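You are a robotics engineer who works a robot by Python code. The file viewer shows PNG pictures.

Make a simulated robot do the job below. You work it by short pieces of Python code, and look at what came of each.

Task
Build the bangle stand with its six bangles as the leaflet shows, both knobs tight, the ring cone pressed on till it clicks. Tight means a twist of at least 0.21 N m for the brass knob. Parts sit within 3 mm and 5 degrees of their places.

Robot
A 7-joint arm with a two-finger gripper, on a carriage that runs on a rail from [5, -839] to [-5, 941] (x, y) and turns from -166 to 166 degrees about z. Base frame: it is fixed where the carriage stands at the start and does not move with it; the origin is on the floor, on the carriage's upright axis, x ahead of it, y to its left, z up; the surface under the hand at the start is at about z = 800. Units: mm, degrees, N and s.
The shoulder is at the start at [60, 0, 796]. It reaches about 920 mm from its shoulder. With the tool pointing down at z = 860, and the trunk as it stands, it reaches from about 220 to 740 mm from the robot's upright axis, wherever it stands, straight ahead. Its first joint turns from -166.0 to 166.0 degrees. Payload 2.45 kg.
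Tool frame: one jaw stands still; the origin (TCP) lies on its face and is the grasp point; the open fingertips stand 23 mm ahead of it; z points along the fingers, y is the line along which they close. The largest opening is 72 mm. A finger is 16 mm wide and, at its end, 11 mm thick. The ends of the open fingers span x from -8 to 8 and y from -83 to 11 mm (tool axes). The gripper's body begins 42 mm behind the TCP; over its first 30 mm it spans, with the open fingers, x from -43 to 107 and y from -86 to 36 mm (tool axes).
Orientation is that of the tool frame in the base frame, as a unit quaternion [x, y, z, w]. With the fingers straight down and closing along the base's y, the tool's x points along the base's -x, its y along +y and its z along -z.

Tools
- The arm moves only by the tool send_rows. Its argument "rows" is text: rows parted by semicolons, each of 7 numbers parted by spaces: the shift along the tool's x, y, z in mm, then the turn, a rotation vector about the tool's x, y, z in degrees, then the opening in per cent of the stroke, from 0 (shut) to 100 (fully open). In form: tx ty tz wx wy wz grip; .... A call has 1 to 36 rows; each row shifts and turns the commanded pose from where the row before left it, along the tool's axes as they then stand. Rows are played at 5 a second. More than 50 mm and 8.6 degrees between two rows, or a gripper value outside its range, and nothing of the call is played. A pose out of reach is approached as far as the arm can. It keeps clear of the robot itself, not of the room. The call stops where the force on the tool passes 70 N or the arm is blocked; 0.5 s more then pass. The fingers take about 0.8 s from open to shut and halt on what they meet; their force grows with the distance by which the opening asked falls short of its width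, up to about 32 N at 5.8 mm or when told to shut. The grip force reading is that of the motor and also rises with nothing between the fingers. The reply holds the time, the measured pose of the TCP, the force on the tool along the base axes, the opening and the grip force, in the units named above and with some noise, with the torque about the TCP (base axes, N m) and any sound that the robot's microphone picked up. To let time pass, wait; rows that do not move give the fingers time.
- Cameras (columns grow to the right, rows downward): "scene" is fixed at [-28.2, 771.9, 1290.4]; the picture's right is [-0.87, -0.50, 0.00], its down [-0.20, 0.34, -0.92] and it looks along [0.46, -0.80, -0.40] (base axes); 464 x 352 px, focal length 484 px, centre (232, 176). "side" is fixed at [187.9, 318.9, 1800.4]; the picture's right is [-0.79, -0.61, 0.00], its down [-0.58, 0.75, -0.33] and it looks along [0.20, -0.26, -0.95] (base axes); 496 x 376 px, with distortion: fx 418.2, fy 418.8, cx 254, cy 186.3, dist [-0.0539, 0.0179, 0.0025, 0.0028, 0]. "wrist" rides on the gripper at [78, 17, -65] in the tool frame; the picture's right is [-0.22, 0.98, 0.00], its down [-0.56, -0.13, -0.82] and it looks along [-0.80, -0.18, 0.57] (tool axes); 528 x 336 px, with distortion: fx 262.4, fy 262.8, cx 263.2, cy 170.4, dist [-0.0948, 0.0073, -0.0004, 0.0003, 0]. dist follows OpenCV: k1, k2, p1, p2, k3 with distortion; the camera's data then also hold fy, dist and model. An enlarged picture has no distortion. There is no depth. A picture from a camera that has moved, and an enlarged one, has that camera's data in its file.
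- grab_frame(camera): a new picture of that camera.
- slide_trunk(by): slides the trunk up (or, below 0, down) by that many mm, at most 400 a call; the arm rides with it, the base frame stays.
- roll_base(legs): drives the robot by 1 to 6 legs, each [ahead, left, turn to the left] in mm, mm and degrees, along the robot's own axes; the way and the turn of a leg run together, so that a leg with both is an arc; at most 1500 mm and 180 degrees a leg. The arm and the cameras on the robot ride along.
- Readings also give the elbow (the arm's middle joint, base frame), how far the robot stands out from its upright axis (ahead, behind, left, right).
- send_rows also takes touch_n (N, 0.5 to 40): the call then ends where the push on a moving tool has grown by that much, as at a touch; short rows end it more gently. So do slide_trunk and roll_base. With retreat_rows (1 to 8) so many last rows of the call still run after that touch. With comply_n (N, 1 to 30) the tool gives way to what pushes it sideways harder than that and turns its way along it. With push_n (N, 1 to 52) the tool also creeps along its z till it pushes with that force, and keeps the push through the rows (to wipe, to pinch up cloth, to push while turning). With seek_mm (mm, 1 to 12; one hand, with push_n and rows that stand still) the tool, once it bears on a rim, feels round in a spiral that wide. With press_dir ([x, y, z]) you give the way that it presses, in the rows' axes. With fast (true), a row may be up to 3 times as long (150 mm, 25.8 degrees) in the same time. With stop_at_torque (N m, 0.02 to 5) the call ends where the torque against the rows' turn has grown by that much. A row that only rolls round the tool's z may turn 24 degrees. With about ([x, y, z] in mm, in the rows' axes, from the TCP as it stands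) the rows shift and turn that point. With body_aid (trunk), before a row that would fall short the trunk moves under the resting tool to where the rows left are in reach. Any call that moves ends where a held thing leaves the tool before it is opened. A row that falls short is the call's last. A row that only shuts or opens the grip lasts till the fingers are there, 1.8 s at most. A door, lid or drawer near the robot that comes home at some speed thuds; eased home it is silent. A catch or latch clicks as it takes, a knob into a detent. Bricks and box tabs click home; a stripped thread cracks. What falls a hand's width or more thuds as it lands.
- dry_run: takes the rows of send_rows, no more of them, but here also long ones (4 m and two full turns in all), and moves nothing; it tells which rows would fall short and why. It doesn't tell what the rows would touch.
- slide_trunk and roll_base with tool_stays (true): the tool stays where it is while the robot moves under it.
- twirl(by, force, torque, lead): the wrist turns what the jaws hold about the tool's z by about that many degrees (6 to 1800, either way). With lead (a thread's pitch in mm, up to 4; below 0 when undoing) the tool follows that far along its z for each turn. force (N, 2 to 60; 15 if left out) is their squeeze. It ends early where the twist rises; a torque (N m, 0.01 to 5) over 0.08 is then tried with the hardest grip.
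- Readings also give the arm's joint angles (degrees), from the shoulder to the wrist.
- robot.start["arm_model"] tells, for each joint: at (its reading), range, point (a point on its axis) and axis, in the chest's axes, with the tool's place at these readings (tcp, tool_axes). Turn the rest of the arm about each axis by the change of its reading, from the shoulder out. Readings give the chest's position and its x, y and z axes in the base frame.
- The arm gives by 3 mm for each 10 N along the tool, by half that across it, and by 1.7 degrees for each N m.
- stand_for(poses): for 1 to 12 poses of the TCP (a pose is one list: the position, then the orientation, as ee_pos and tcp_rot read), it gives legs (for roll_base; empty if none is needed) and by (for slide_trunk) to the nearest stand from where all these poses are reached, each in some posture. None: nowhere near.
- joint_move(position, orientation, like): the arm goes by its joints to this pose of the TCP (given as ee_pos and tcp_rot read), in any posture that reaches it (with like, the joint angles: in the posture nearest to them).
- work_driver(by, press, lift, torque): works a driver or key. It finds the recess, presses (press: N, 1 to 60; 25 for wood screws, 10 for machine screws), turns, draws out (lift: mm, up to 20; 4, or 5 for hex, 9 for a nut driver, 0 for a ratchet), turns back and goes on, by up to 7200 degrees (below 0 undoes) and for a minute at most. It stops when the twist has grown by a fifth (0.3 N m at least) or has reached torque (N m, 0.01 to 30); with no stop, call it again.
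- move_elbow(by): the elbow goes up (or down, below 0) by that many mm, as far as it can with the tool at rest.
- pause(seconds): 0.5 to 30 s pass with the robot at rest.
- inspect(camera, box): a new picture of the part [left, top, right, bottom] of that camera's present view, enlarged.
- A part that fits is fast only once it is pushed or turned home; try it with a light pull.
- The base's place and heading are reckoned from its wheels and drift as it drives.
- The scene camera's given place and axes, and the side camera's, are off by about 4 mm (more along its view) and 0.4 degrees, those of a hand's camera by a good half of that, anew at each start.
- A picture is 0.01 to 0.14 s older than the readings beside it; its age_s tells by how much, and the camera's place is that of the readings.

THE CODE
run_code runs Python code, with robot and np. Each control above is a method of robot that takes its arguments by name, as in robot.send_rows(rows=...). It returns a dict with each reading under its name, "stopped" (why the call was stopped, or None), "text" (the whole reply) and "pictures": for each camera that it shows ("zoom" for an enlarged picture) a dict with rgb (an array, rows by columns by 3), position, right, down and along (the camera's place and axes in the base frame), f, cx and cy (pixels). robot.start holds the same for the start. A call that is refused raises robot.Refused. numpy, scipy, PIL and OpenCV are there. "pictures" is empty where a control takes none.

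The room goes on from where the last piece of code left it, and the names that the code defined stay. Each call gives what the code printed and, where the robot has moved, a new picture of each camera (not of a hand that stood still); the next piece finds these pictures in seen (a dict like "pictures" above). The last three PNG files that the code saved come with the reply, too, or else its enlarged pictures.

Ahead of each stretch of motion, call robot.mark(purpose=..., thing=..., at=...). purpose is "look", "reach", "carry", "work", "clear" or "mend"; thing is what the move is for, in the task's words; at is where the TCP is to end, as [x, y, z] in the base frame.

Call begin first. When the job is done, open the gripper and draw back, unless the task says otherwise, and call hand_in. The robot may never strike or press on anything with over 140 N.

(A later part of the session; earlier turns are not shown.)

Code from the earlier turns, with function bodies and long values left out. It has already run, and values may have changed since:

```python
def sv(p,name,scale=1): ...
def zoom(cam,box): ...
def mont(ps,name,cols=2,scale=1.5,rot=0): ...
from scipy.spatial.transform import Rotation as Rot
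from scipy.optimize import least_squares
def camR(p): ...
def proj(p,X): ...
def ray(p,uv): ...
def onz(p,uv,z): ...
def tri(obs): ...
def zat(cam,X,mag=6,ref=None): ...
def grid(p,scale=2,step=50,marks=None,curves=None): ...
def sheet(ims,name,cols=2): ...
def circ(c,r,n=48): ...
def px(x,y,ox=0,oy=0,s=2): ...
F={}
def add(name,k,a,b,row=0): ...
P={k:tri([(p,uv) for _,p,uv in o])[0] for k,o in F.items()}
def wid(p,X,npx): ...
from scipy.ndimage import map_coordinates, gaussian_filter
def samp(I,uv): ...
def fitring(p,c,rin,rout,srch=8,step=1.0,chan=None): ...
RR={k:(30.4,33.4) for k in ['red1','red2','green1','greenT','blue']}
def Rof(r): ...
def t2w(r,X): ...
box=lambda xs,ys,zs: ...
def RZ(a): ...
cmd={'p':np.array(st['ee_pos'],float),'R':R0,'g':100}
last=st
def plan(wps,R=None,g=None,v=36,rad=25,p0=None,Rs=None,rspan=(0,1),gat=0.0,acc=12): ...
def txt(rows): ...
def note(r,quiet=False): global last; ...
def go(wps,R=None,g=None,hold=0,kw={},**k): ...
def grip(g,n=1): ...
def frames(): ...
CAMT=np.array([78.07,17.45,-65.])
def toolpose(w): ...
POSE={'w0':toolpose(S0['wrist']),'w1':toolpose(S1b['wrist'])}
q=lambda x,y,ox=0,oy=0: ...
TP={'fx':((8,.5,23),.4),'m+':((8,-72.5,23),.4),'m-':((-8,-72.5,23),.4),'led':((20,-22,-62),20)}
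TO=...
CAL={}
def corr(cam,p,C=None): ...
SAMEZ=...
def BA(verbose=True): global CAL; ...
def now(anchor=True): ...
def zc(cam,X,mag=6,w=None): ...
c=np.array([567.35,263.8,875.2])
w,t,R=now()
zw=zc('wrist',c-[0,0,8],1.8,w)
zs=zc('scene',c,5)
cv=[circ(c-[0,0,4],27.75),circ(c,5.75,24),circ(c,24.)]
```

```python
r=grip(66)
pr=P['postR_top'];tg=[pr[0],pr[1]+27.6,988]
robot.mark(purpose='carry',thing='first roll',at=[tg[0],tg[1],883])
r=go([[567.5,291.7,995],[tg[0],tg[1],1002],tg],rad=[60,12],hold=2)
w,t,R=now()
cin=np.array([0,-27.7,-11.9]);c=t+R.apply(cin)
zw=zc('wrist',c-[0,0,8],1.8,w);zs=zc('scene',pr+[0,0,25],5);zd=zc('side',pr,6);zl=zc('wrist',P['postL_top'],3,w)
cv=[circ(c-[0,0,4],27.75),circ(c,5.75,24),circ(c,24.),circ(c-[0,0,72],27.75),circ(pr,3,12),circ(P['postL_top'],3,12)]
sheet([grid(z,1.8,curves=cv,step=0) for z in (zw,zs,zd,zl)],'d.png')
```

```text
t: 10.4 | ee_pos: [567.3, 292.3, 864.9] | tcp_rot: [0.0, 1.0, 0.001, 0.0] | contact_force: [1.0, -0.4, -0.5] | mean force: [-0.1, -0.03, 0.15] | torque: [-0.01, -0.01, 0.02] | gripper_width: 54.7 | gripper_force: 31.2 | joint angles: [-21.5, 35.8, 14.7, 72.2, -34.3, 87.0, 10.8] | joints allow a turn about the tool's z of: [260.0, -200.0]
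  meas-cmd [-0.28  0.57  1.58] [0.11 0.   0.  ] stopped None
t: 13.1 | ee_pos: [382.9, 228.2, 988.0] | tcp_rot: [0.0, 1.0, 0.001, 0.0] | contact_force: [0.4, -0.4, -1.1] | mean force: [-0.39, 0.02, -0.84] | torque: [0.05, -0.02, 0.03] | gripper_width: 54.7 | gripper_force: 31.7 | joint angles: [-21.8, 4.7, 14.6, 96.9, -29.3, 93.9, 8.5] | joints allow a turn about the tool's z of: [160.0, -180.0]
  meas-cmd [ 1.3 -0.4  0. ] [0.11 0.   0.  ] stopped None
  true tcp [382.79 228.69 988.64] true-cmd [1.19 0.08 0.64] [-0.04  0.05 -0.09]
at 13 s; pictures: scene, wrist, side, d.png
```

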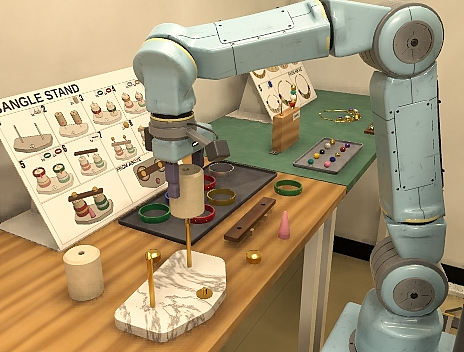

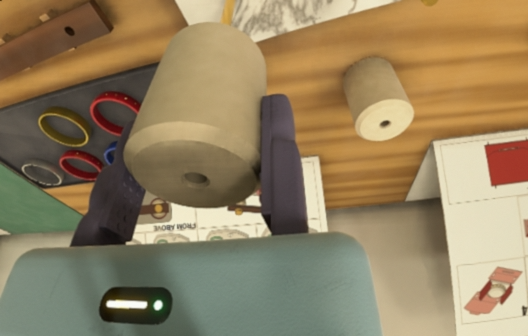

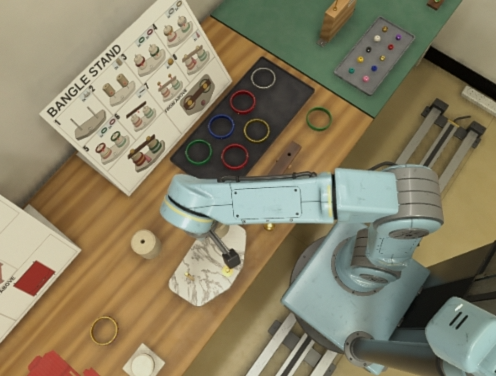

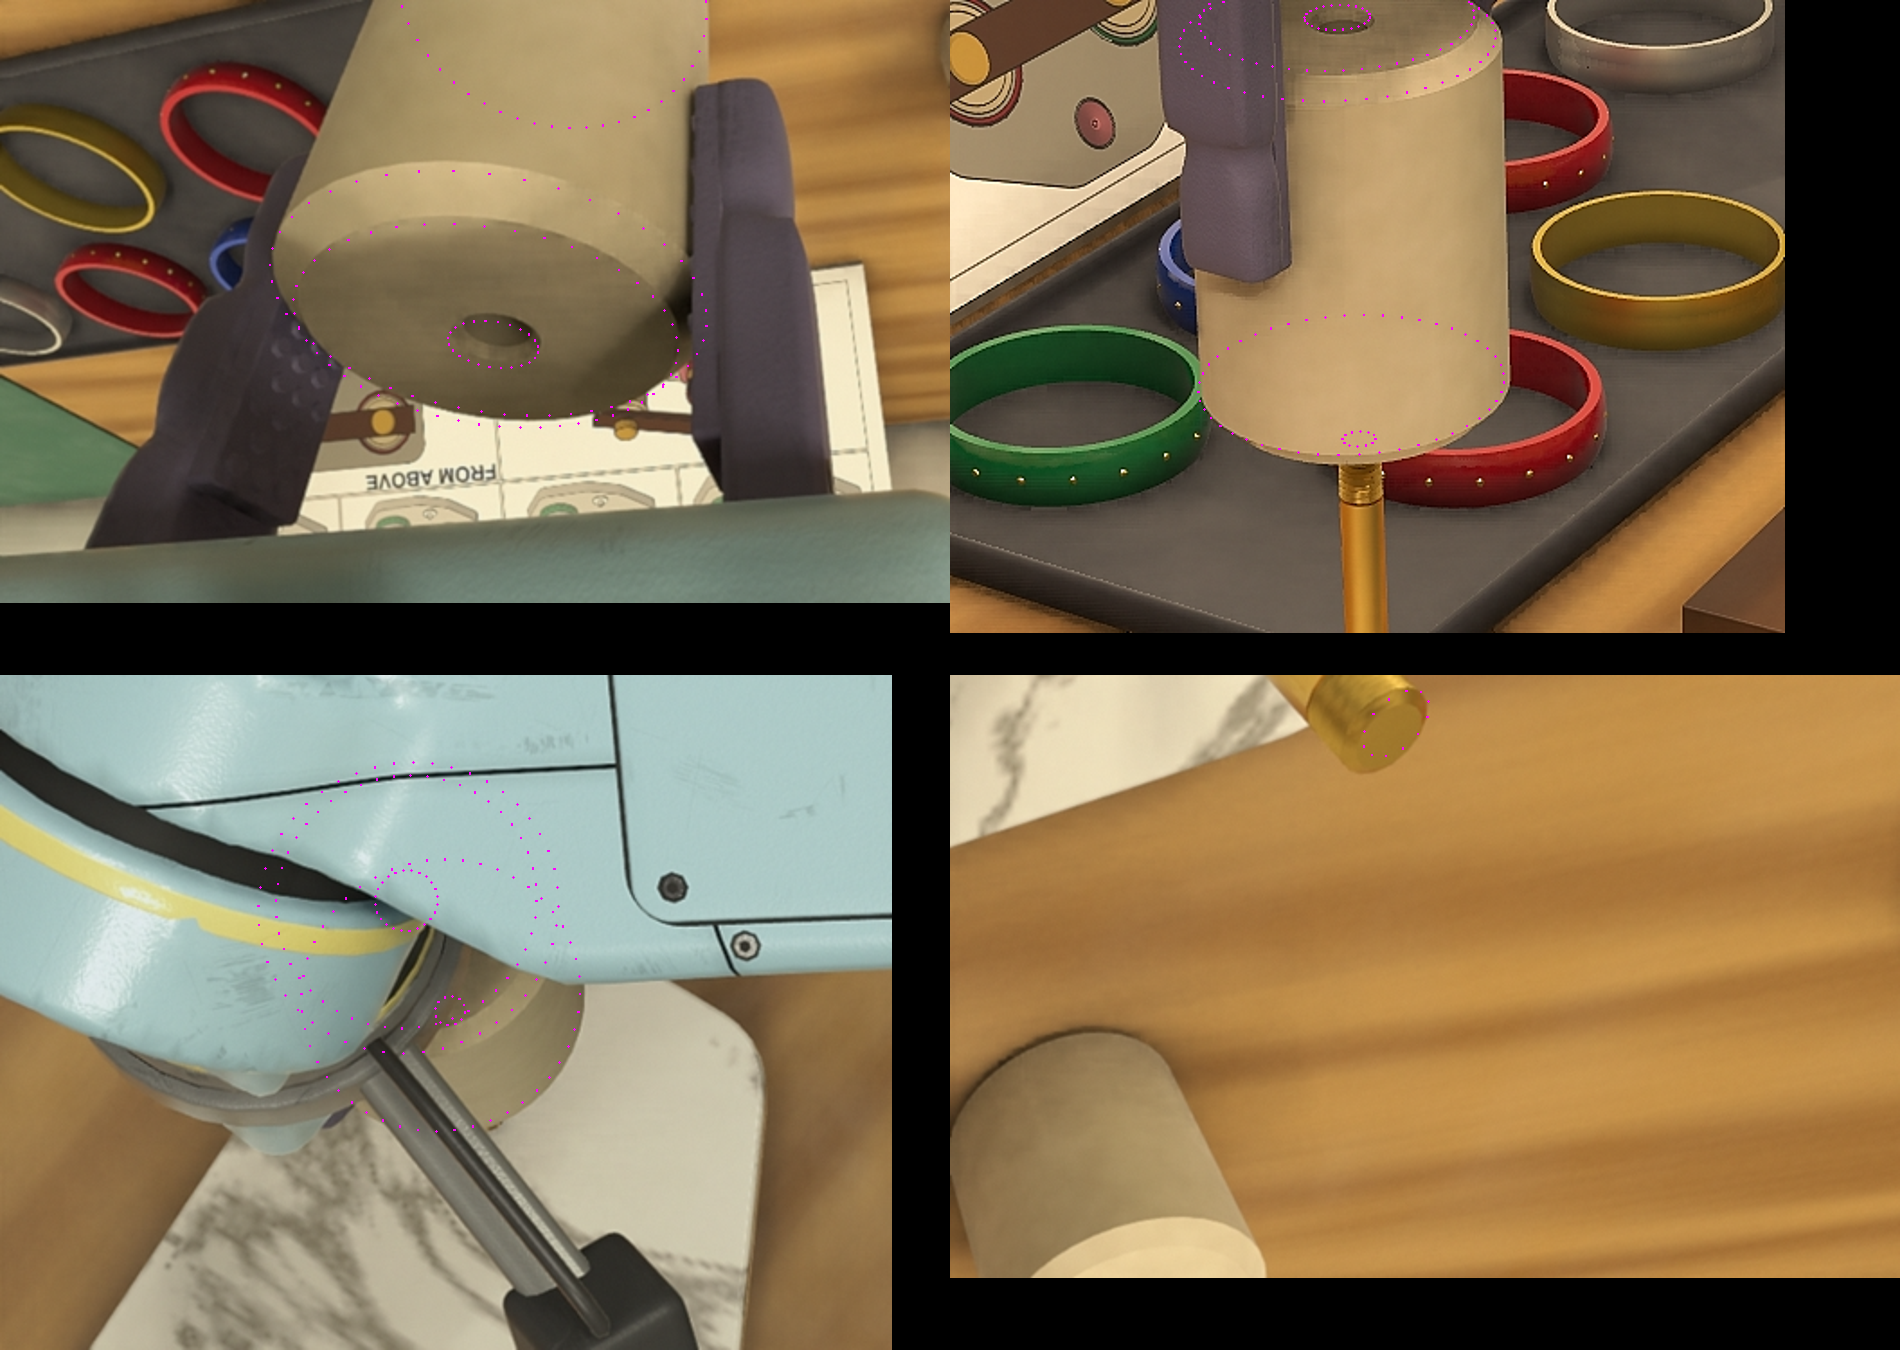

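```python
def zc(cam,X,mag=6,w=None):
    raw=zat(cam,X,mag,w);o=corr(cam,raw);o['raw']=raw;return o
POSE['w2']=toolpose(w)
W2={k:zc('wrist',P[k],6,w) for k in ['postL_top','rollA','barL','barc1','leafL','gold']}
sheet([grid(W2[k],1.8,marks=[P[k]],step=0) for k in W2],'d.png')
```

```text
at 13 s; pictures: d.png
```

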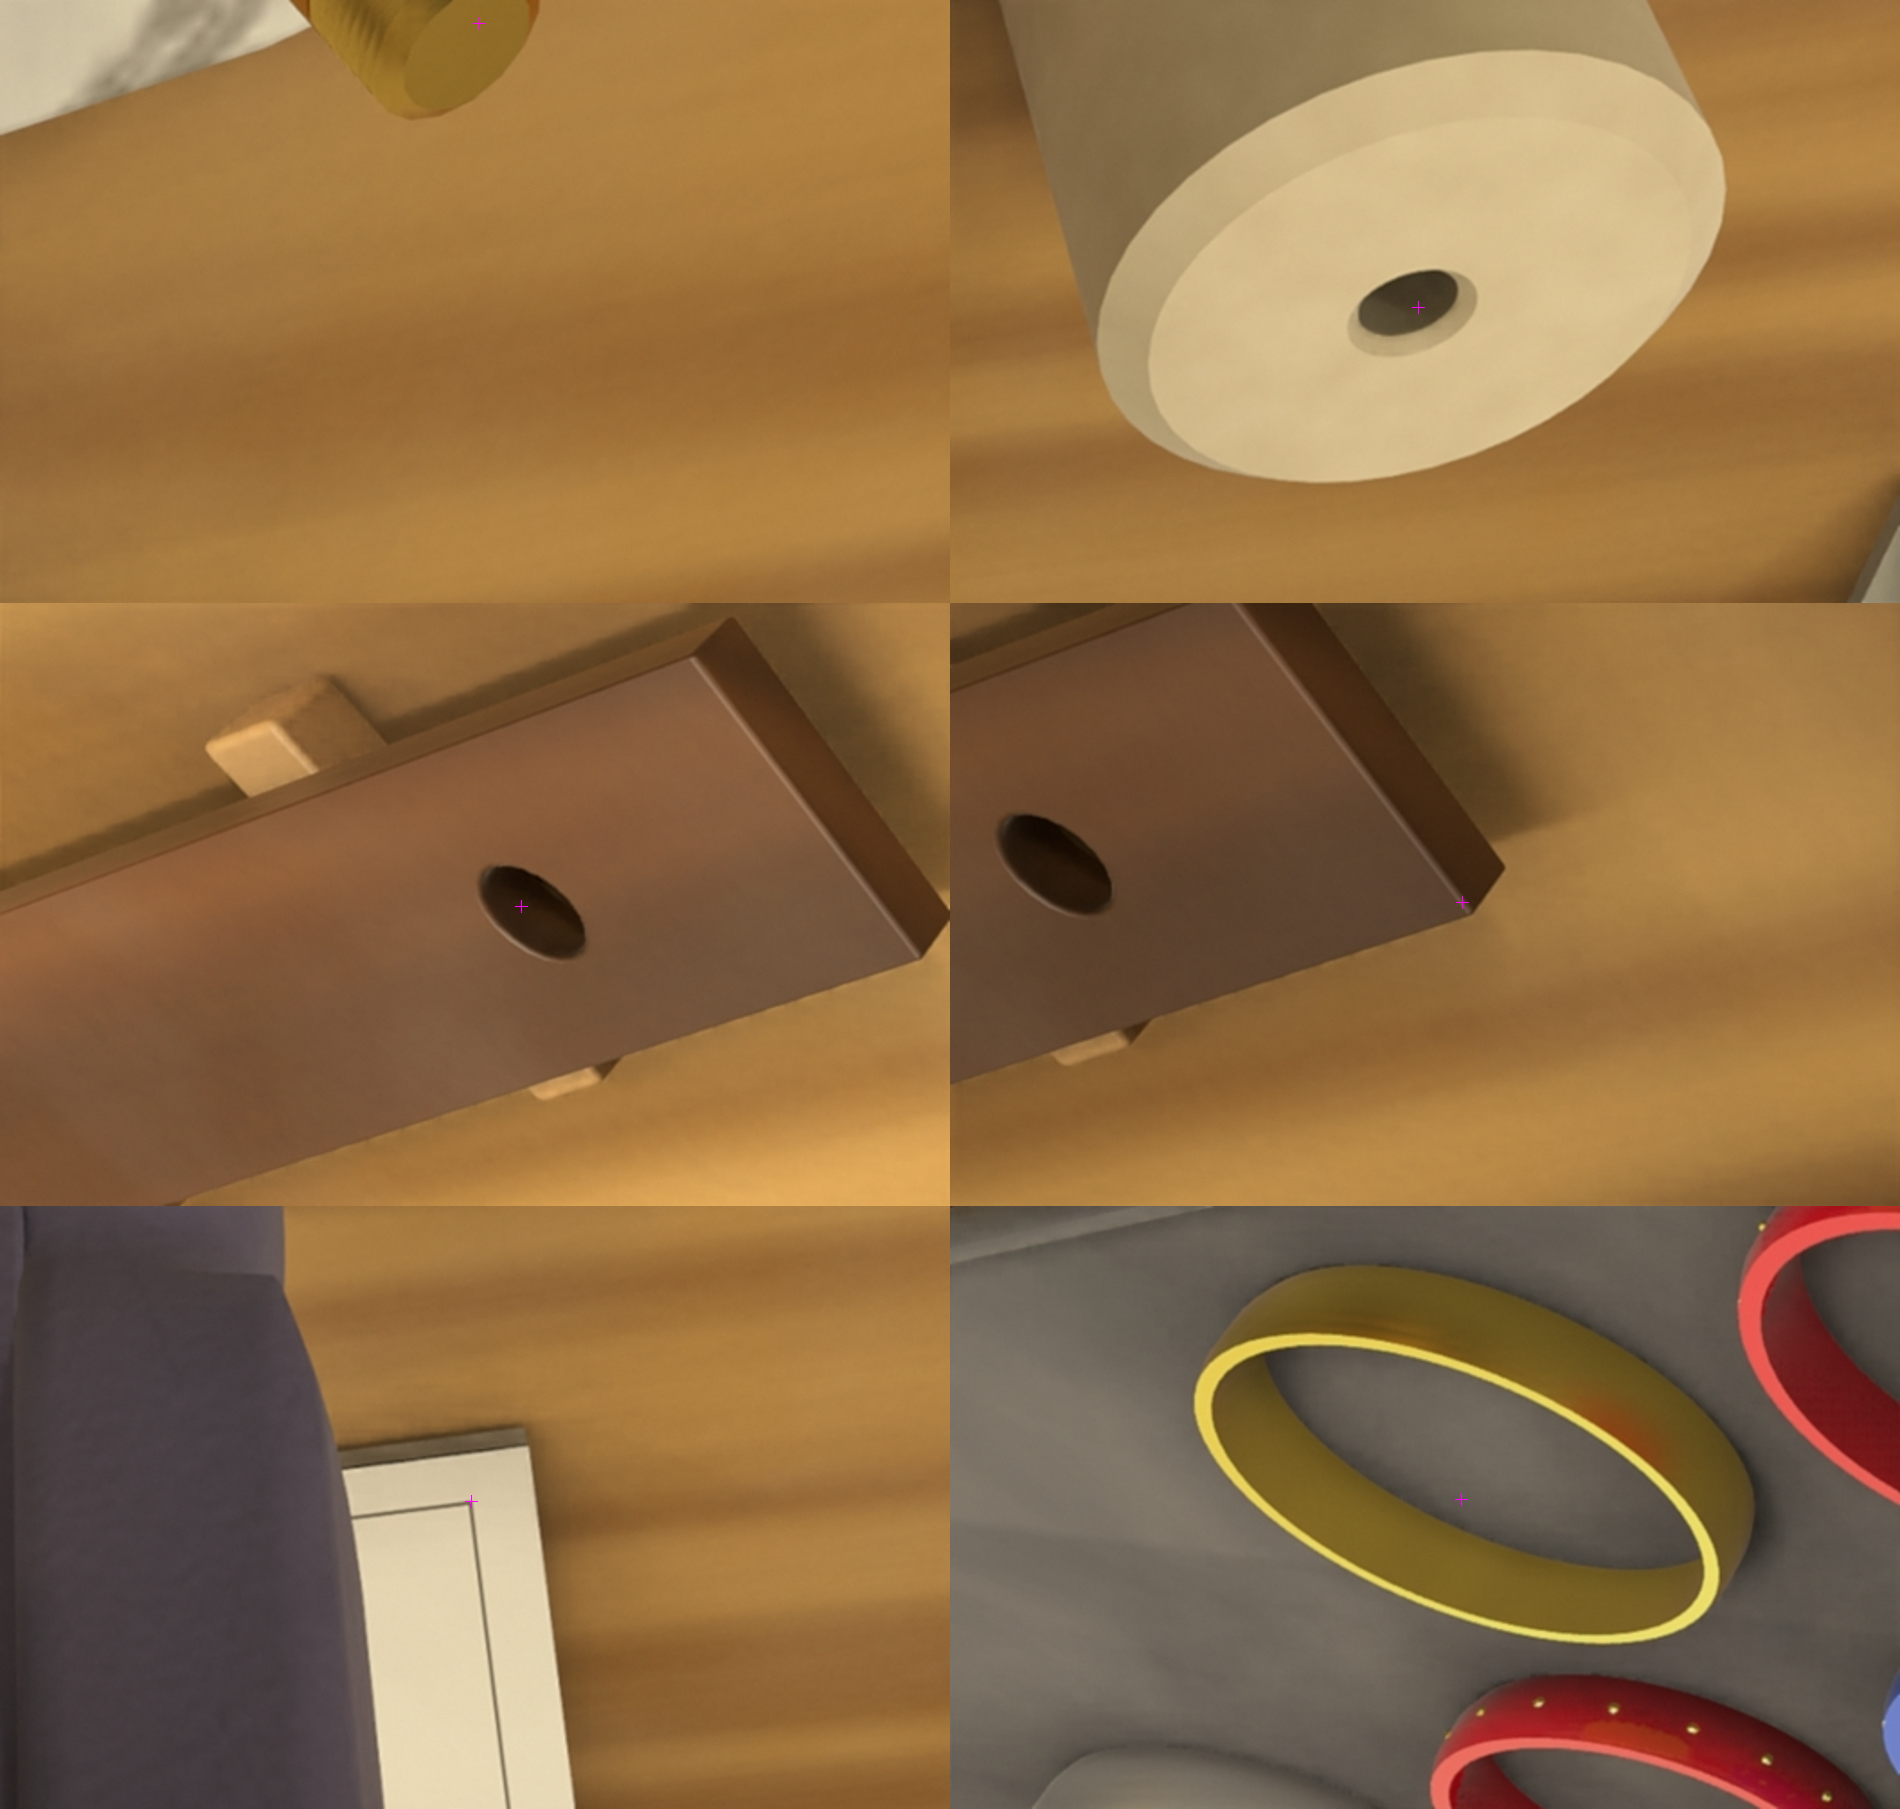

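```python
F['postL_top'].append(('w2',W2['postL_top']['raw'],q(468,46)))
F['rollA'].append(('w2',W2['rollA']['raw'],q(1412.5,313.5,950)))
F['barL'].append(('w2',W2['barL']['raw'],q(531.5,913,0,603)))
F['barc1'].append(('w2',W2['barc1']['raw'],q(1472,913,950,603)))
F['barc2'].append(('w2',W2['barL']['raw'],q(693,656,0,603)))
F['leafL'].append(('w2',W2['leafL']['raw'],q(471,1503,0,1206)))
F['gold'].append(('w2',W2['gold']['raw'],proj(W2['gold'],fitring(W2['gold'],P['gold'],*RR['gold'],srch=3)[0])[0]))
del F['rollB2'];SAMEZ[1]=['rollA','rollB']
BA()
def edges(p,cs,rng=5,minr=.03):
    rgb=np.asarray(p['rgb'],float);L=[np.log(gaussian_filter(rgb[...,i],0.8)+15) for i in range(3)]
    uv=proj(p,cs);tn=np.roll(uv,-1,0)-np.roll(uv,1,0);n=np.c_[tn[:,1],-tn[:,0]];n/=np.linalg.norm(n,axis=1)[:,None]
    s=np.arange(-rng,rng+.01,.25);out=[];H,W=rgb.shape[:2]
    for a,b in zip(uv,n):
        if not(rng<a[0]<W-rng and rng<a[1]<H-rng): continue
        l=a+s[:,None]*b;g=np.sqrt(sum((samp(I,l+b*.75)-samp(I,l-b*.75))**2 for I in L));i=g.argmax()
        if 0<i<len(s)-1 and g[i]>minr: out.append(l[i])
    return np.array(out)
def fitc(p,c,r,rng=6,fixr=False):
    c=np.array(c,float)
    for it in range(2):
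        E=edges(p,circ(c,r,160),rng if it==0 else 3);Q=np.array([onz(p,e,c[2])[:2] for e in E])
        o=least_squares(lambda x:np.linalg.norm(Q-x[:2],axis=1)-(r if fixr else x[2]),[c[0],c[1],r],loss='cauchy',f_scale=.12)
        c[:2]=o.x[:2];r=r if fixr else o.x[2]
    return c,round(float(r),2),int((abs(o.fun)<.2).sum())
zw=zc('wrist',c-[0,0,8],1.8,w);zs=zc('scene',pr+[0,0,45],5);zd=zc('side',pr,6);zw2=zc('wrist',c-[0,0,70],3,w)
print('tcp',t)
for nm,z in(('w',zw),('s',zs)): print(nm,fitc(z,c-[0,0,4],27.6),fitc(z,c,23.8),fitc(z,c,5.75))
for nm,z in(('w',zw2),('s',zs),('d',zd)): print(nm,'bottom',fitc(z,c-[0,0,73],27.6,fixr=True))
```

```text
res m+ w0 scene [0.4  0.15 0.11]
scene [ 0.17  1.17 -1.58 -0.14  0.02 -0.16]
side [ 0.22  0.64 -1.21  0.   -0.09 -0.12]
he [ 0.11 -0.24 -0.68  0.27 -0.06 -0.19]
w0 [ 0.13  0.06 -0.38  0.01  0.01 -0.04]
w1 [ 0.33 -0.06  0.26 -0.03 -0.01  0.04]
w2 [-0.48 -0.04  0.18 -0.02 -0.01  0.01]
postR_top [382.22 201.   917.12]; postR_bot [382.08 201.13 819.72]; postL_bot [369.84 316.59 819.64]; peg_top [318.5  252.46 831.28]; peg_disc [318.52 252.52 821.62]; rollA [503.88 322.12 874.94]; rollB [532.71 181.1  874.98]; cone [296.51  -4.27 858.03]; barL [371.2   44.87 821.84]; barR [376.92 -71.23 821.77]; barc1 [384.06  82.54 821.77]; barc2 [354.79  80.65 821.29]; barc3 [ 393.62 -107.33  821.36]; barc4 [ 363.78 -108.75  821.23]; postL_top [369.89 316.54 917.06]; red1 [485.06  15.17 817.88]; gold [485.35 -77.02 817.88]; silver [ 568.08 -215.02  817.89]; green1 [567.01  61.56 817.83]; red2 [ 567.73 -122.84  817.86]; greenT [ 377.06 -208.19  813.49]; blue [567.37 -30.65 817.87]; leafL [636.18 249.91 811.8 ]; leafR [ 637.84 -152.54  811.54]; fx [ 7.8   0.8  22.89]; m+ [  8.04 -72.5   22.93]; m- [ -7.83 -72.82  23.18]; led [ 22.29 -18.84 -58.5 ]; cost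 15.276594860983062
tcp [382.79 228.69 988.64]
w (array([383.58, 200.1 , 996.56]), 28.16, 31) (array([ 380.98,  202.14, 1000.56]), 23.4, 129) (array([ 381.2 ,  202.02, 1000.56]), 5.65, 120)
s (array([381.55, 202.52, 996.56]), 28.16, 49) (array([ 381.3 ,  202.46, 1000.56]), 23.88, 76) (array([ 381.38,  202.49, 1000.56]), 5.74, 129)
w bottom (array([382.8 , 201.34, 927.56]), 27.6, 49)
s bottom (array([381.24, 202.35, 927.56]), 27.6, 23)
d bottom (array([382.25, 200.98, 927.56]), 27.6, 38)
at 13 s; pictures: 130_zoom.png, 131_zoom.png, 132_zoom.png
```

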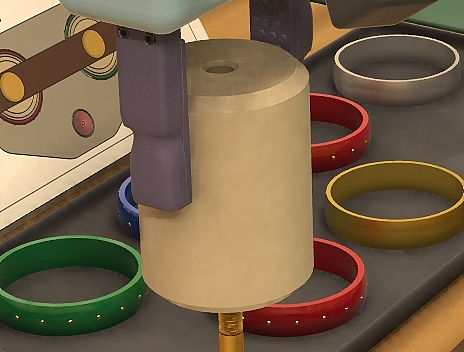

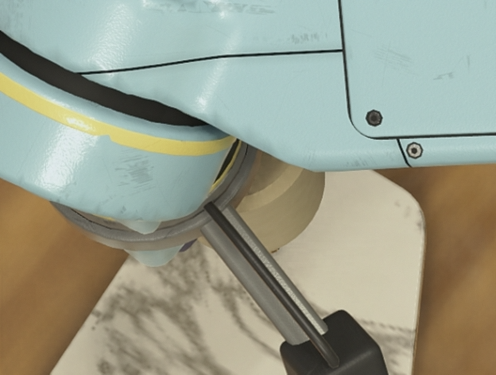

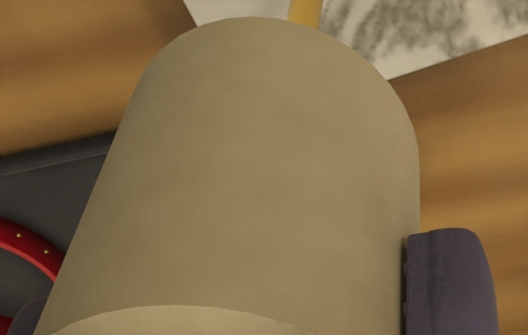

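```python
robot.mark(purpose='carry',thing='first roll',at=[382.6,228.4,883])
r=go([[382.7,228.4,883.0]],v=10,acc=5,hold=2,kw=dict(touch_n=9))
w,t,R=now()
zs=zc('scene',pr-[0,0,60],4)
sheet([grid(zs,1.8,step=0)],'d.png',1)
```

```text
t: 17.9 | ee_pos: [381.4, 228.3, 883.6] | tcp_rot: [0.0, 1.0, 0.001, 0.0] | contact_force: [0.6, -0.1, 4.1] | mean force: [0.15, -0.7, 3.77] | torque: [-0.05, 0.02, 0.01] | gripper_width: 54.7 | gripper_force: 30.9 | joint angles: [-22.3, 8.4, 14.6, 111.5, -22.1, 71.1, 18.4] | joints allow a turn about the tool's z of: [160.0, -220.0]
  meas-cmd [-1.3 -0.1  0.6] [0.11 0.   0.  ] stopped None
  true tcp [382.86 229.74 884.11] true-cmd [0.16 1.34 1.11] [ 0.03 -0.09 -0.03]
at 18 s; pictures: scene, wrist, side, d.png
```

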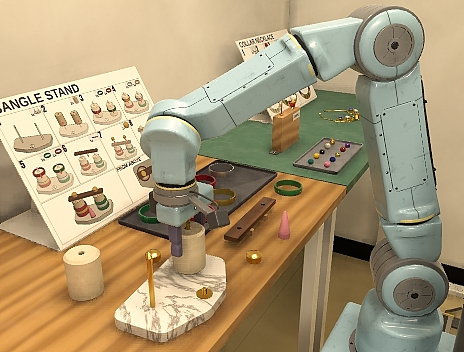

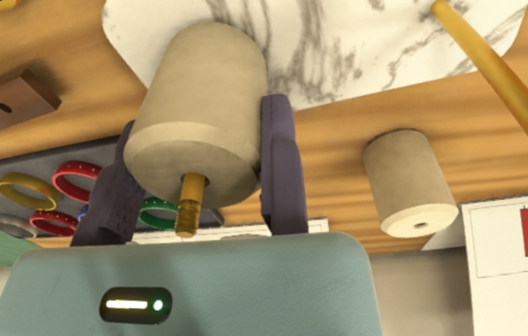

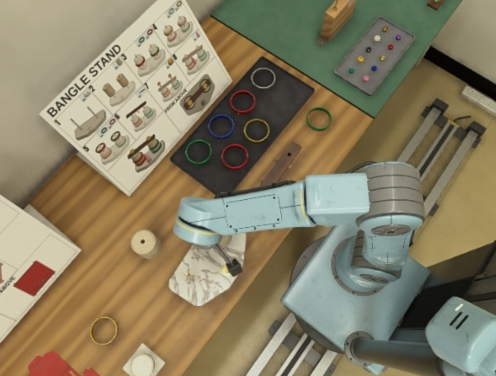

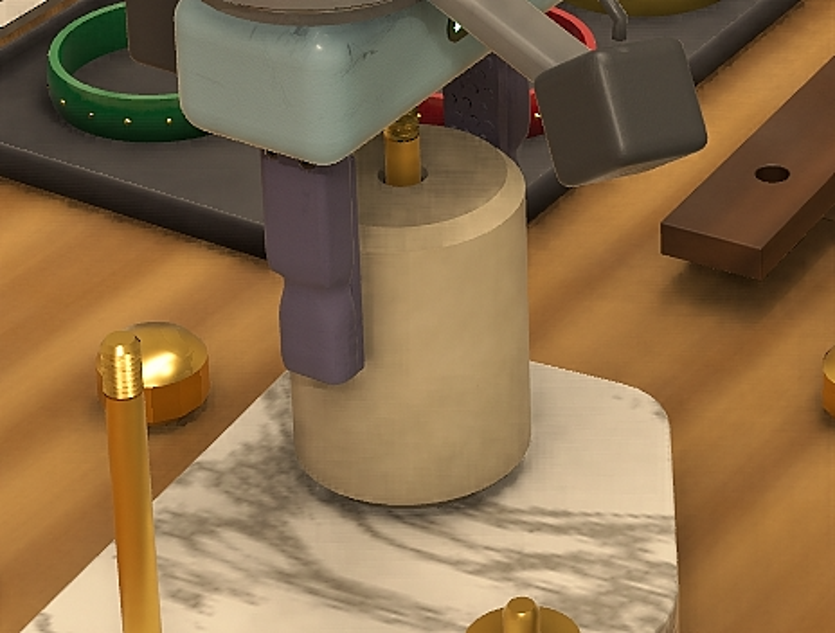

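```python
POSE['w3']=toolpose(w)
W3={k:zc('wrist',P[k],m,w) for k,m in [('postR_top',5),('postL_bot',6),('rollA',6),('barc1',5),('red1',6),('gold',6)]}
sheet([grid(W3[k],1.8,marks=[P[k]],step=0) for k in list(W3)[:4]],'d.png')
for k in('red1','gold'): print(fitring(W3[k],P[k],*RR[k],srch=5),P[k])
```

```text
(array([485.65,  16.86, 817.88]), np.float64(-0.14479598432743596), np.float64(0.632012542557109)) [485.06  15.17 817.88]
(array([485.79, -74.73, 817.88]), np.float64(-0.13467382805264663), np.float64(1.0302002628014155)) [485.35 -77.02 817.88]
at 18 s; pictures: d.png
```

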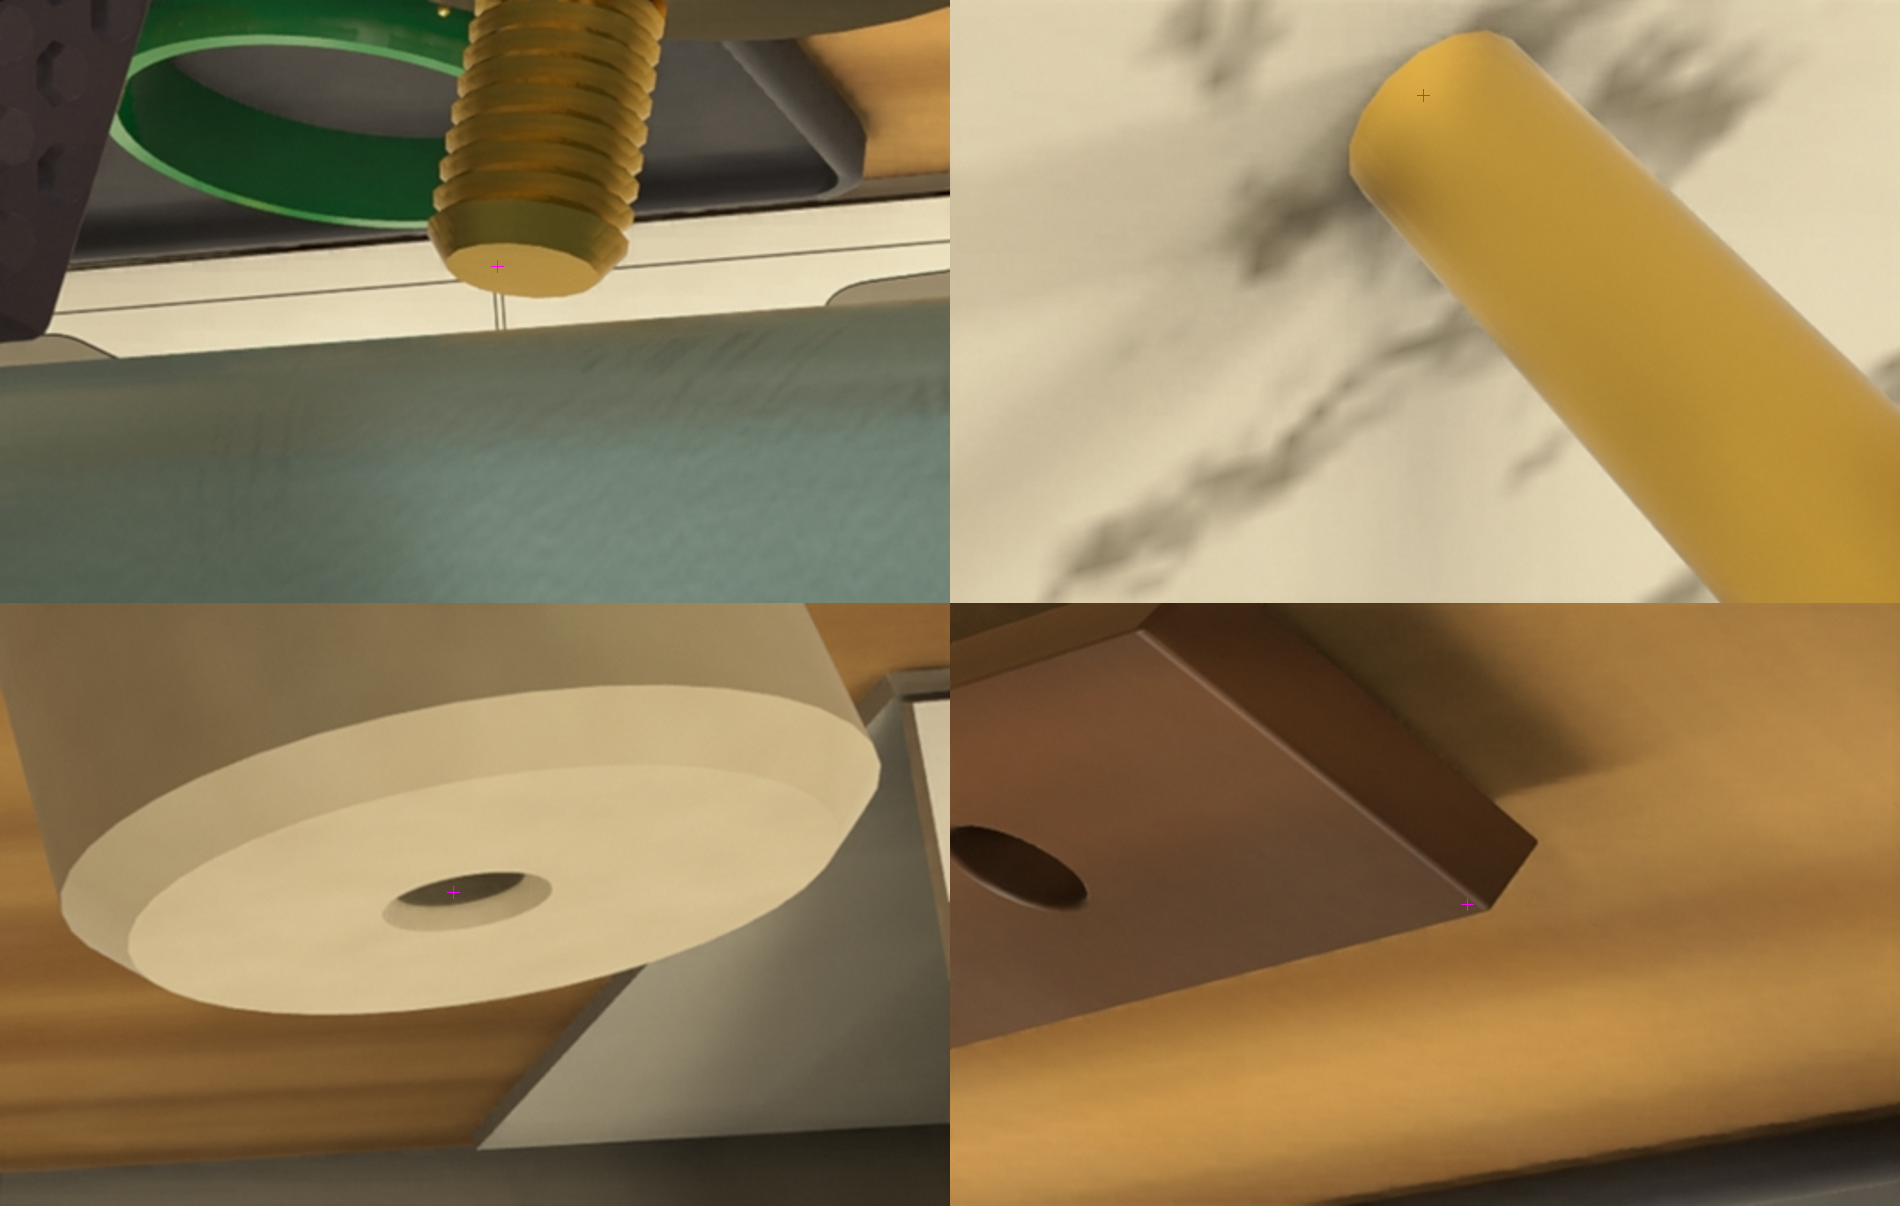

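```python
F['postR_top'].append(('w3',W3['postR_top']['raw'],q(523,270)))
F['rollA'].append(('w3',W3['rollA']['raw'],q(467,901.5,0,603)))
F['barc1'].append(('w3',W3['barc1']['raw'],q(1489,909,950,603)))
F['barc2'].append(('w3',W3['barc1']['raw'],q(1139,629,950,603)))
F['barL'].append(('w3',W3['barc1']['raw'],q(1018,868,950,603)))
for k in('red1','gold'): F[k].append(('w3',W3[k]['raw'],proj(W3[k],fitring(W3[k],P[k],*RR[k],srch=4)[0])[0]))
CC={'w0':np.array([385.4,-76.8,1118.1]),'w1':np.array([531.5,214,915]),'w2':POSE['w2'][0]-[.75,-.85,-1.13],'w3':POSE['w3'][0]-[.91,.49,-1.15]}
def BA(verbose=True):
    global CAL,OFF
    cs=['scene','side','he']+list(POSE);ks=list(F);ts=list(TP)
    x0=np.concatenate([CAL.get(c,np.zeros(6)) for c in cs]+[P[k] if k in P else tri([(p,uv) for _,p,uv in F[k]])[0] for k in ks]+[np.array(TP[k][0],float) for k in ts])
    def un(x):
        n=6*len(cs);return {c:x[6*i:6*i+6] for i,c in enumerate(cs)},{k:x[n+3*i:n+3*i+3] for i,k in enumerate(ks+ts)}
    def prep(c,p,uv):
        if c in('scene','side'): return p['position'],ray(p,uv)
        t,R=toolpose(p);return None,R.inv().apply(ray(p,uv))
    OB=[(k,None,c,*prep(c,p,uv)) for k in ks for c,p,uv in F[k]]+[(k,w,c,*prep(c,p,uv)) for k,w,c,p,uv in TO]
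    PM={w:POSE[w][1].as_matrix() for w in POSE}
    def res(x,show=False):
        C,X=un(x);out=[];M=dict(zip(cs,Rot.from_rotvec(np.radians([C[c][3:] for c in cs])).as_matrix()))
        for k,w,c,o,d in OB:
            Y=X[k] if w is None else POSE[w][0]+C[w][:3]+M[w]@PM[w]@X[k]
            if o is not None: o2=o+C[c][:3];d2=M[c]@d
            else: A=M[c]@PM[c];o2=POSE[c][0]+C[c][:3]+A@(CAMT+C['he'][:3]);d2=A@M['he']@d
            v=Y-o2;e=v-d2*(v@d2);out.append(e/(0.3 if w and o is not None else .15))
            if show and np.linalg.norm(e)>.3: print('  res',k,w,c,e)
        for c in cs:
            s=(4,.4) if c in('scene','side') else (2,.25) if c=='he' else (1.,.1)
            out+=[C[c][:3]/s[0],C[c][3:]/s[1]]
        D=np.array([POSE[w][0]+C[w][:3]-CC[w] for w in CC]);out.append(((D-D.mean(0))/.5).ravel())
        if show: print('true-Cc',D)
        for k in ts: out.append((X[k]-TP[k][0])/TP[k][1])
        for g in SAMEZ:
            z=np.array([X[k][2] for k in g]);out.append((z-z.mean())/.25)
        for s in 'LR': out.append((X['post%s_top'%s]-X['post%s_bot'%s])[:2]/.3)
        return np.concatenate(out)
    o=least_squares(res,x0,loss='soft_l1',f_scale=2.5);C,X=un(o.x);res(o.x,True)
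    CAL=C;P.update({k:X[k] for k in ks})
    if verbose:
        for c in cs: print(c,C[c])
        for k in ks+ts: print(k,X[k],end='; ')
    print('cost',o.cost)
BA()
```

```text
res m+ w0 scene [0.54 0.21 0.13]
true-Cc [[-1.09 -0.08 -1.1 ]
 [-0.64  0.82 -1.79]
 [ 0.13 -0.56 -0.89]
 [ 0.01 -0.11 -0.98]]
scene [-0.95  0.3  -1.78 -0.14 -0.01 -0.05]
side [-0.32 -0.08 -1.46  0.04 -0.12 -0.  ]
he [ 0.04 -0.38 -0.57  0.3  -0.04 -0.26]
w0 [ 0.75  0.41 -0.4   0.05 -0.01 -0.01]
w1 [ 0.85 -0.12  0.18  0.02  0.02  0.01]
w2 [-0.62  0.29  0.24 -0.01 -0.06  0.03]
w3 [-0.9  -0.6   0.17 -0.11  0.05 -0.01]
postR_top [382.23 201.15 917.14]; postR_bot [382.13 201.33 819.79]; postL_bot [369.66 316.73 819.74]; peg_top [318.46 252.52 831.33]; peg_disc [318.49 252.59 821.67]; rollA [503.61 322.52 875.09]; rollB [532.75 181.56 875.09]; cone [296.96  -4.16 858.02]; barL [371.57  45.09 821.78]; barR [377.48 -70.93 821.78]; barc1 [384.33  82.82 821.83]; barc2 [355.02  80.88 821.38]; barc3 [ 394.23 -106.95  821.41]; barc4 [ 364.4  -108.42  821.26]; postL_top [369.67 316.67 917.11]; red1 [485.4   15.68 818.01]; gold [485.86 -76.46 818.03]; silver [ 568.78 -214.19  818.03]; green1 [567.24  62.16 818.01]; red2 [ 568.28 -122.09  818.01]; greenT [ 377.87 -207.77  813.53]; blue [567.77 -29.98 817.99]; leafL [636.08 250.57 811.96]; leafR [ 638.4  -151.64  811.71]; fx [ 7.82  0.75 22.9 ]; m+ [  8.   -72.47  22.92]; m- [ -7.84 -72.76  23.16]; led [ 22.77 -18.48 -58.47]; cost 23.342255854115106
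at 18 s; pictures: none, as the robot has not moved
```

```python
cmd['p']=cmd['p']-[.91,.49,-.02]+np.array([-.1,-.1,-1.1]);print(cmd['p'])
def now():
    w=robot.grab_frame(camera='wrist')['pictures']['wrist'];t,R=toolpose(w)
    e=.6*cmd['p']+.2*t+.2*np.array(last['ee_pos'])
    CAL['wrist']=np.r_[e-t,0,0,0]
    print('  cam-cmd',t-cmd['p'],(R*cmd['R'].inv()).as_rotvec(degrees=True),'est',e)
    return w,e,R
robot.mark(purpose='clear',thing='first roll',at=[382,232,950])
r=grip(92)
c=P['rollA']
robot.mark(purpose='reach',thing='second roll',at=[c[0],c[1]+28.3,863.5])
r=go([[382,233,893],[382,233,962],[c[0],c[1]+32,955],[c[0],c[1]+32,910]],g=100,rad=[4,25,30],hold=2)
w,t,R=now()
zw=zc('wrist',c,2.2,w);zs=zc('scene',c,5)
cv=[circ(c-[0,0,4],27.75),circ(c,5.75,24),circ(c,23.7)]
for z in(zw,zs): print(fitc(z,c,23.7),fitc(z,c,5.75))
sheet([grid(zw,1.8,curves=cv,step=0),grid(zs,1.8,curves=cv,step=0)],'d.png')
```

```text
[381.85 229.15 883.03]
t: 18.9 | ee_pos: [381.4, 228.4, 883.7] | tcp_rot: [0.0, 1.0, 0.001, 0.0] | contact_force: [0.2, -0.9, -1.5] | mean force: [-0.03, 0.42, -0.2] | torque: [-0.01, 0.05, 0.0] | gripper_width: 65.8 | gripper_force: 0.2 | joint angles: [-22.3, 8.3, 14.6, 111.5, -22.1, 71.1, 18.4] | joints allow a turn about the tool's z of: [160.0, -220.0]
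  meas-cmd [-0.45 -0.75  0.67] [0.11 0.   0.  ] stopped None
t: 21.4 | ee_pos: [504.0, 354.9, 908.6] | tcp_rot: [0.0, 1.0, 0.001, 0.0] | contact_force: [0.2, -0.1, -0.3] | mean force: [0.2, -0.3, -0.25] | torque: [-0.03, 0.0, 0.02] | gripper_width: 71.5 | gripper_force: 0.1 | joint angles: [-29.8, 32.0, 15.0, 71.1, -35.9, 93.1, 16.5] | joints allow a turn about the tool's z of: [250.0, -200.0]
  meas-cmd [ 0.39  0.38 -1.4 ] [0.11 0.   0.  ] stopped None
  cam-cmd [ 0.98 -0.38 -2.68] [ 0.04 -0.1   0.03] est [503.89 354.52 909.18]
(array([503.63, 322.22, 875.09]), 24.11, 111) (array([503.68, 322.2 , 875.09]), 5.66, 117)
(array([503.78, 322.42, 875.09]), 24.03, 95) (array([503.82, 322.42, 875.09]), 5.73, 158)
at 21 s; pictures: scene, wrist, side, d.png
```

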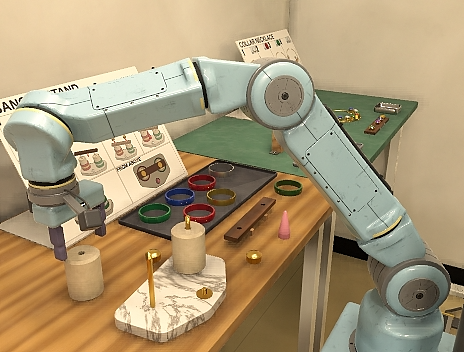

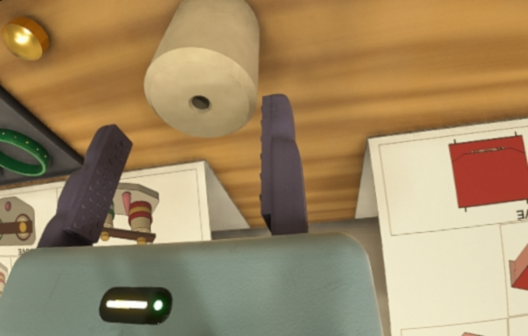

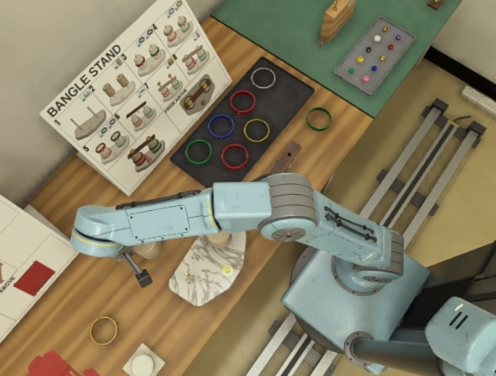

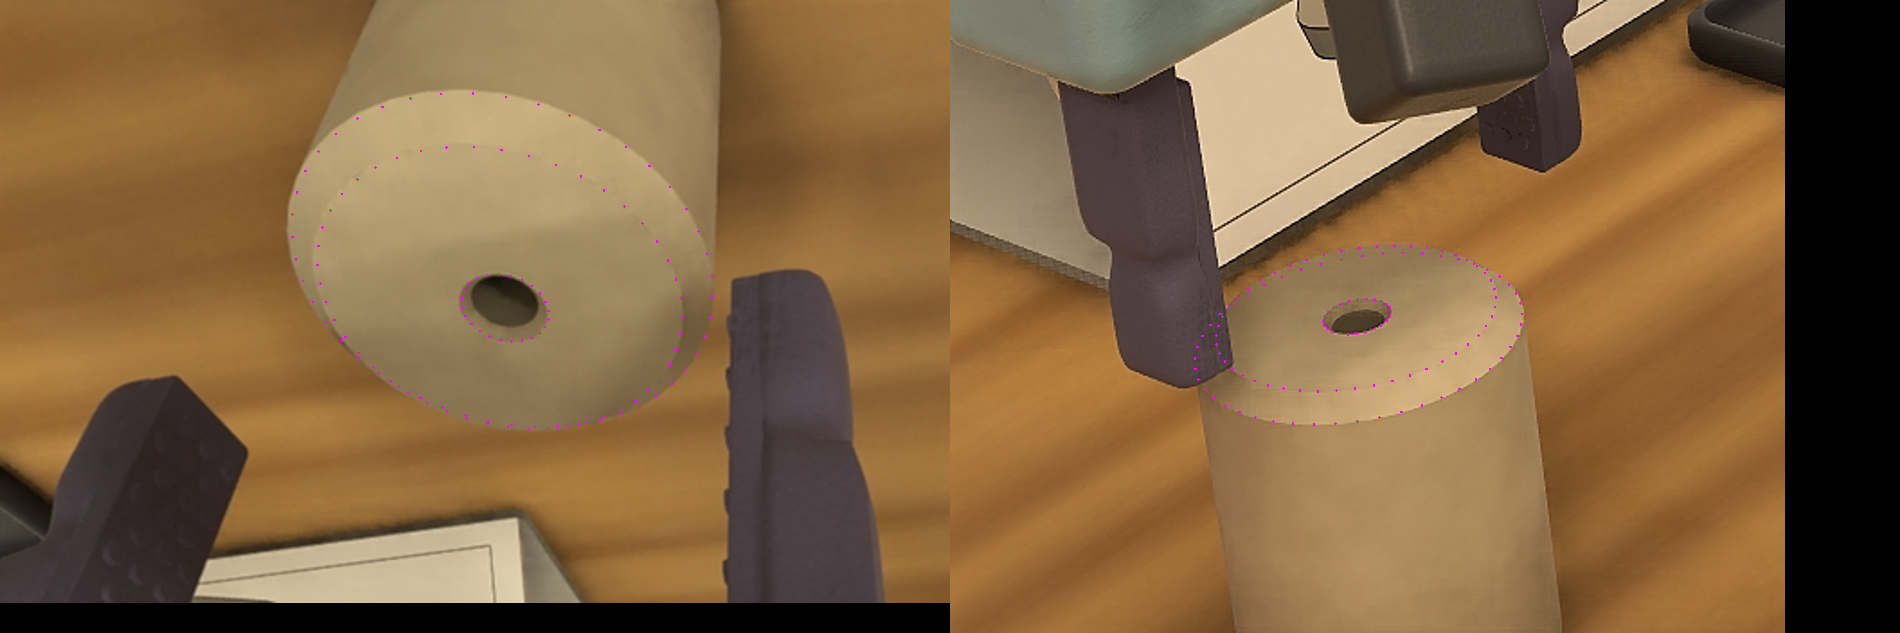

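```python
r=go([[c[0]-.2,c[1]+30,880],[c[0]-.2,c[1]+28.0,864]],rad=5,v=14,acc=7,kw=dict(touch_n=8))
assert not r['stopped']
r=grip(66)
assert 53<r['gripper_width']<56.5
pl=P['postL_top'];tg=[pl[0],pl[1]+27.4,988]
robot.mark(purpose='carry',thing='second roll',at=[tg[0],tg[1],883.5])
r=go([[c[0],c[1]+28,1000],[tg[0],tg[1],1002],tg],rad=[50,12],hold=2)
w,t,R=now()
cin=np.array([0,-27.4,-11.6]);c=t+R.apply(cin)
zw=zc('wrist',c-[0,0,8],1.8,w);zs=zc('scene',pl+[0,0,35],4.5)
cv=[circ(c-[0,0,4],27.75),circ(c,5.75,24),circ(c,24.),circ(c-[0,0,73],27.75),circ(pl,3,12),circ(pl-[0,0,13.5],4,12)]
for z in(zw,zs): print(fitc(z,c,24),fitc(z,c,5.75))
print(pl)
sheet([grid(z,1.8,curves=cv,step=0) for z in (zw,zs)],'d.png')
```

```text
t: 23.6 | ee_pos: [505.1, 351.0, 862.3] | tcp_rot: [0.0, 1.0, 0.001, 0.0] | contact_force: [0.5, -0.2, -1.3] | torque: [0.0, -0.01, 0.01] | gripper_width: 71.5 | gripper_force: 0.0 | joint angles: [-29.1, 32.9, 15.1, 77.8, -32.7, 83.5, 20.8] | joints allow a turn about the tool's z of: [250.0, -210.0]
  meas-cmd [ 1.69  0.48 -1.7 ] [0.11 0.   0.  ] stopped None
t: 24.9 | ee_pos: [505.1, 350.7, 862.5] | tcp_rot: [0.0, 1.0, 0.001, 0.0] | contact_force: [0.3, 0.2, 0.2] | mean force: [0.05, -0.36, 0.17] | torque: [0.02, 0.0, -0.01] | gripper_width: 54.3 | gripper_force: 31.4 | joint angles: [-29.1, 32.8, 15.1, 77.8, -32.7, 83.5, 20.7] | joints allow a turn about the tool's z of: [250.0, -210.0]
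  meas-cmd [ 1.69  0.18 -1.5 ] [0.11 0.   0.  ] stopped None
t: 27.3 | ee_pos: [369.4, 343.2, 988.0] | tcp_rot: [0.0, 1.0, 0.001, 0.0] | contact_force: [-0.2, -0.2, -1.5] | mean force: [0.48, -0.16, -0.69] | torque: [0.03, -0.01, -0.01] | gripper_width: 54.3 | gripper_force: 31.4 | joint angles: [-35.6, 14.7, 16.0, 84.4, -33.9, 97.8, 22.1] | joints allow a turn about the tool's z of: [160.0, -210.0]
  meas-cmd [-0.27 -0.87  0.  ] [0.11 0.   0.  ] stopped None
  cam-cmd [-0.2  -1.36 -0.71] [0.04 0.   0.01] est [369.58 343.62 987.86]
(array([370.2 , 315.67, 999.44]), 24.18, 127) (array([370.36, 315.65, 999.44]), 5.76, 132)
(array([369.72, 316.08, 999.44]), 23.97, 94) (array([369.9 , 316.17, 999.44]), 5.77, 129)
[369.67 316.67 917.11]
at 27 s; pictures: scene, wrist, side, d.png
```

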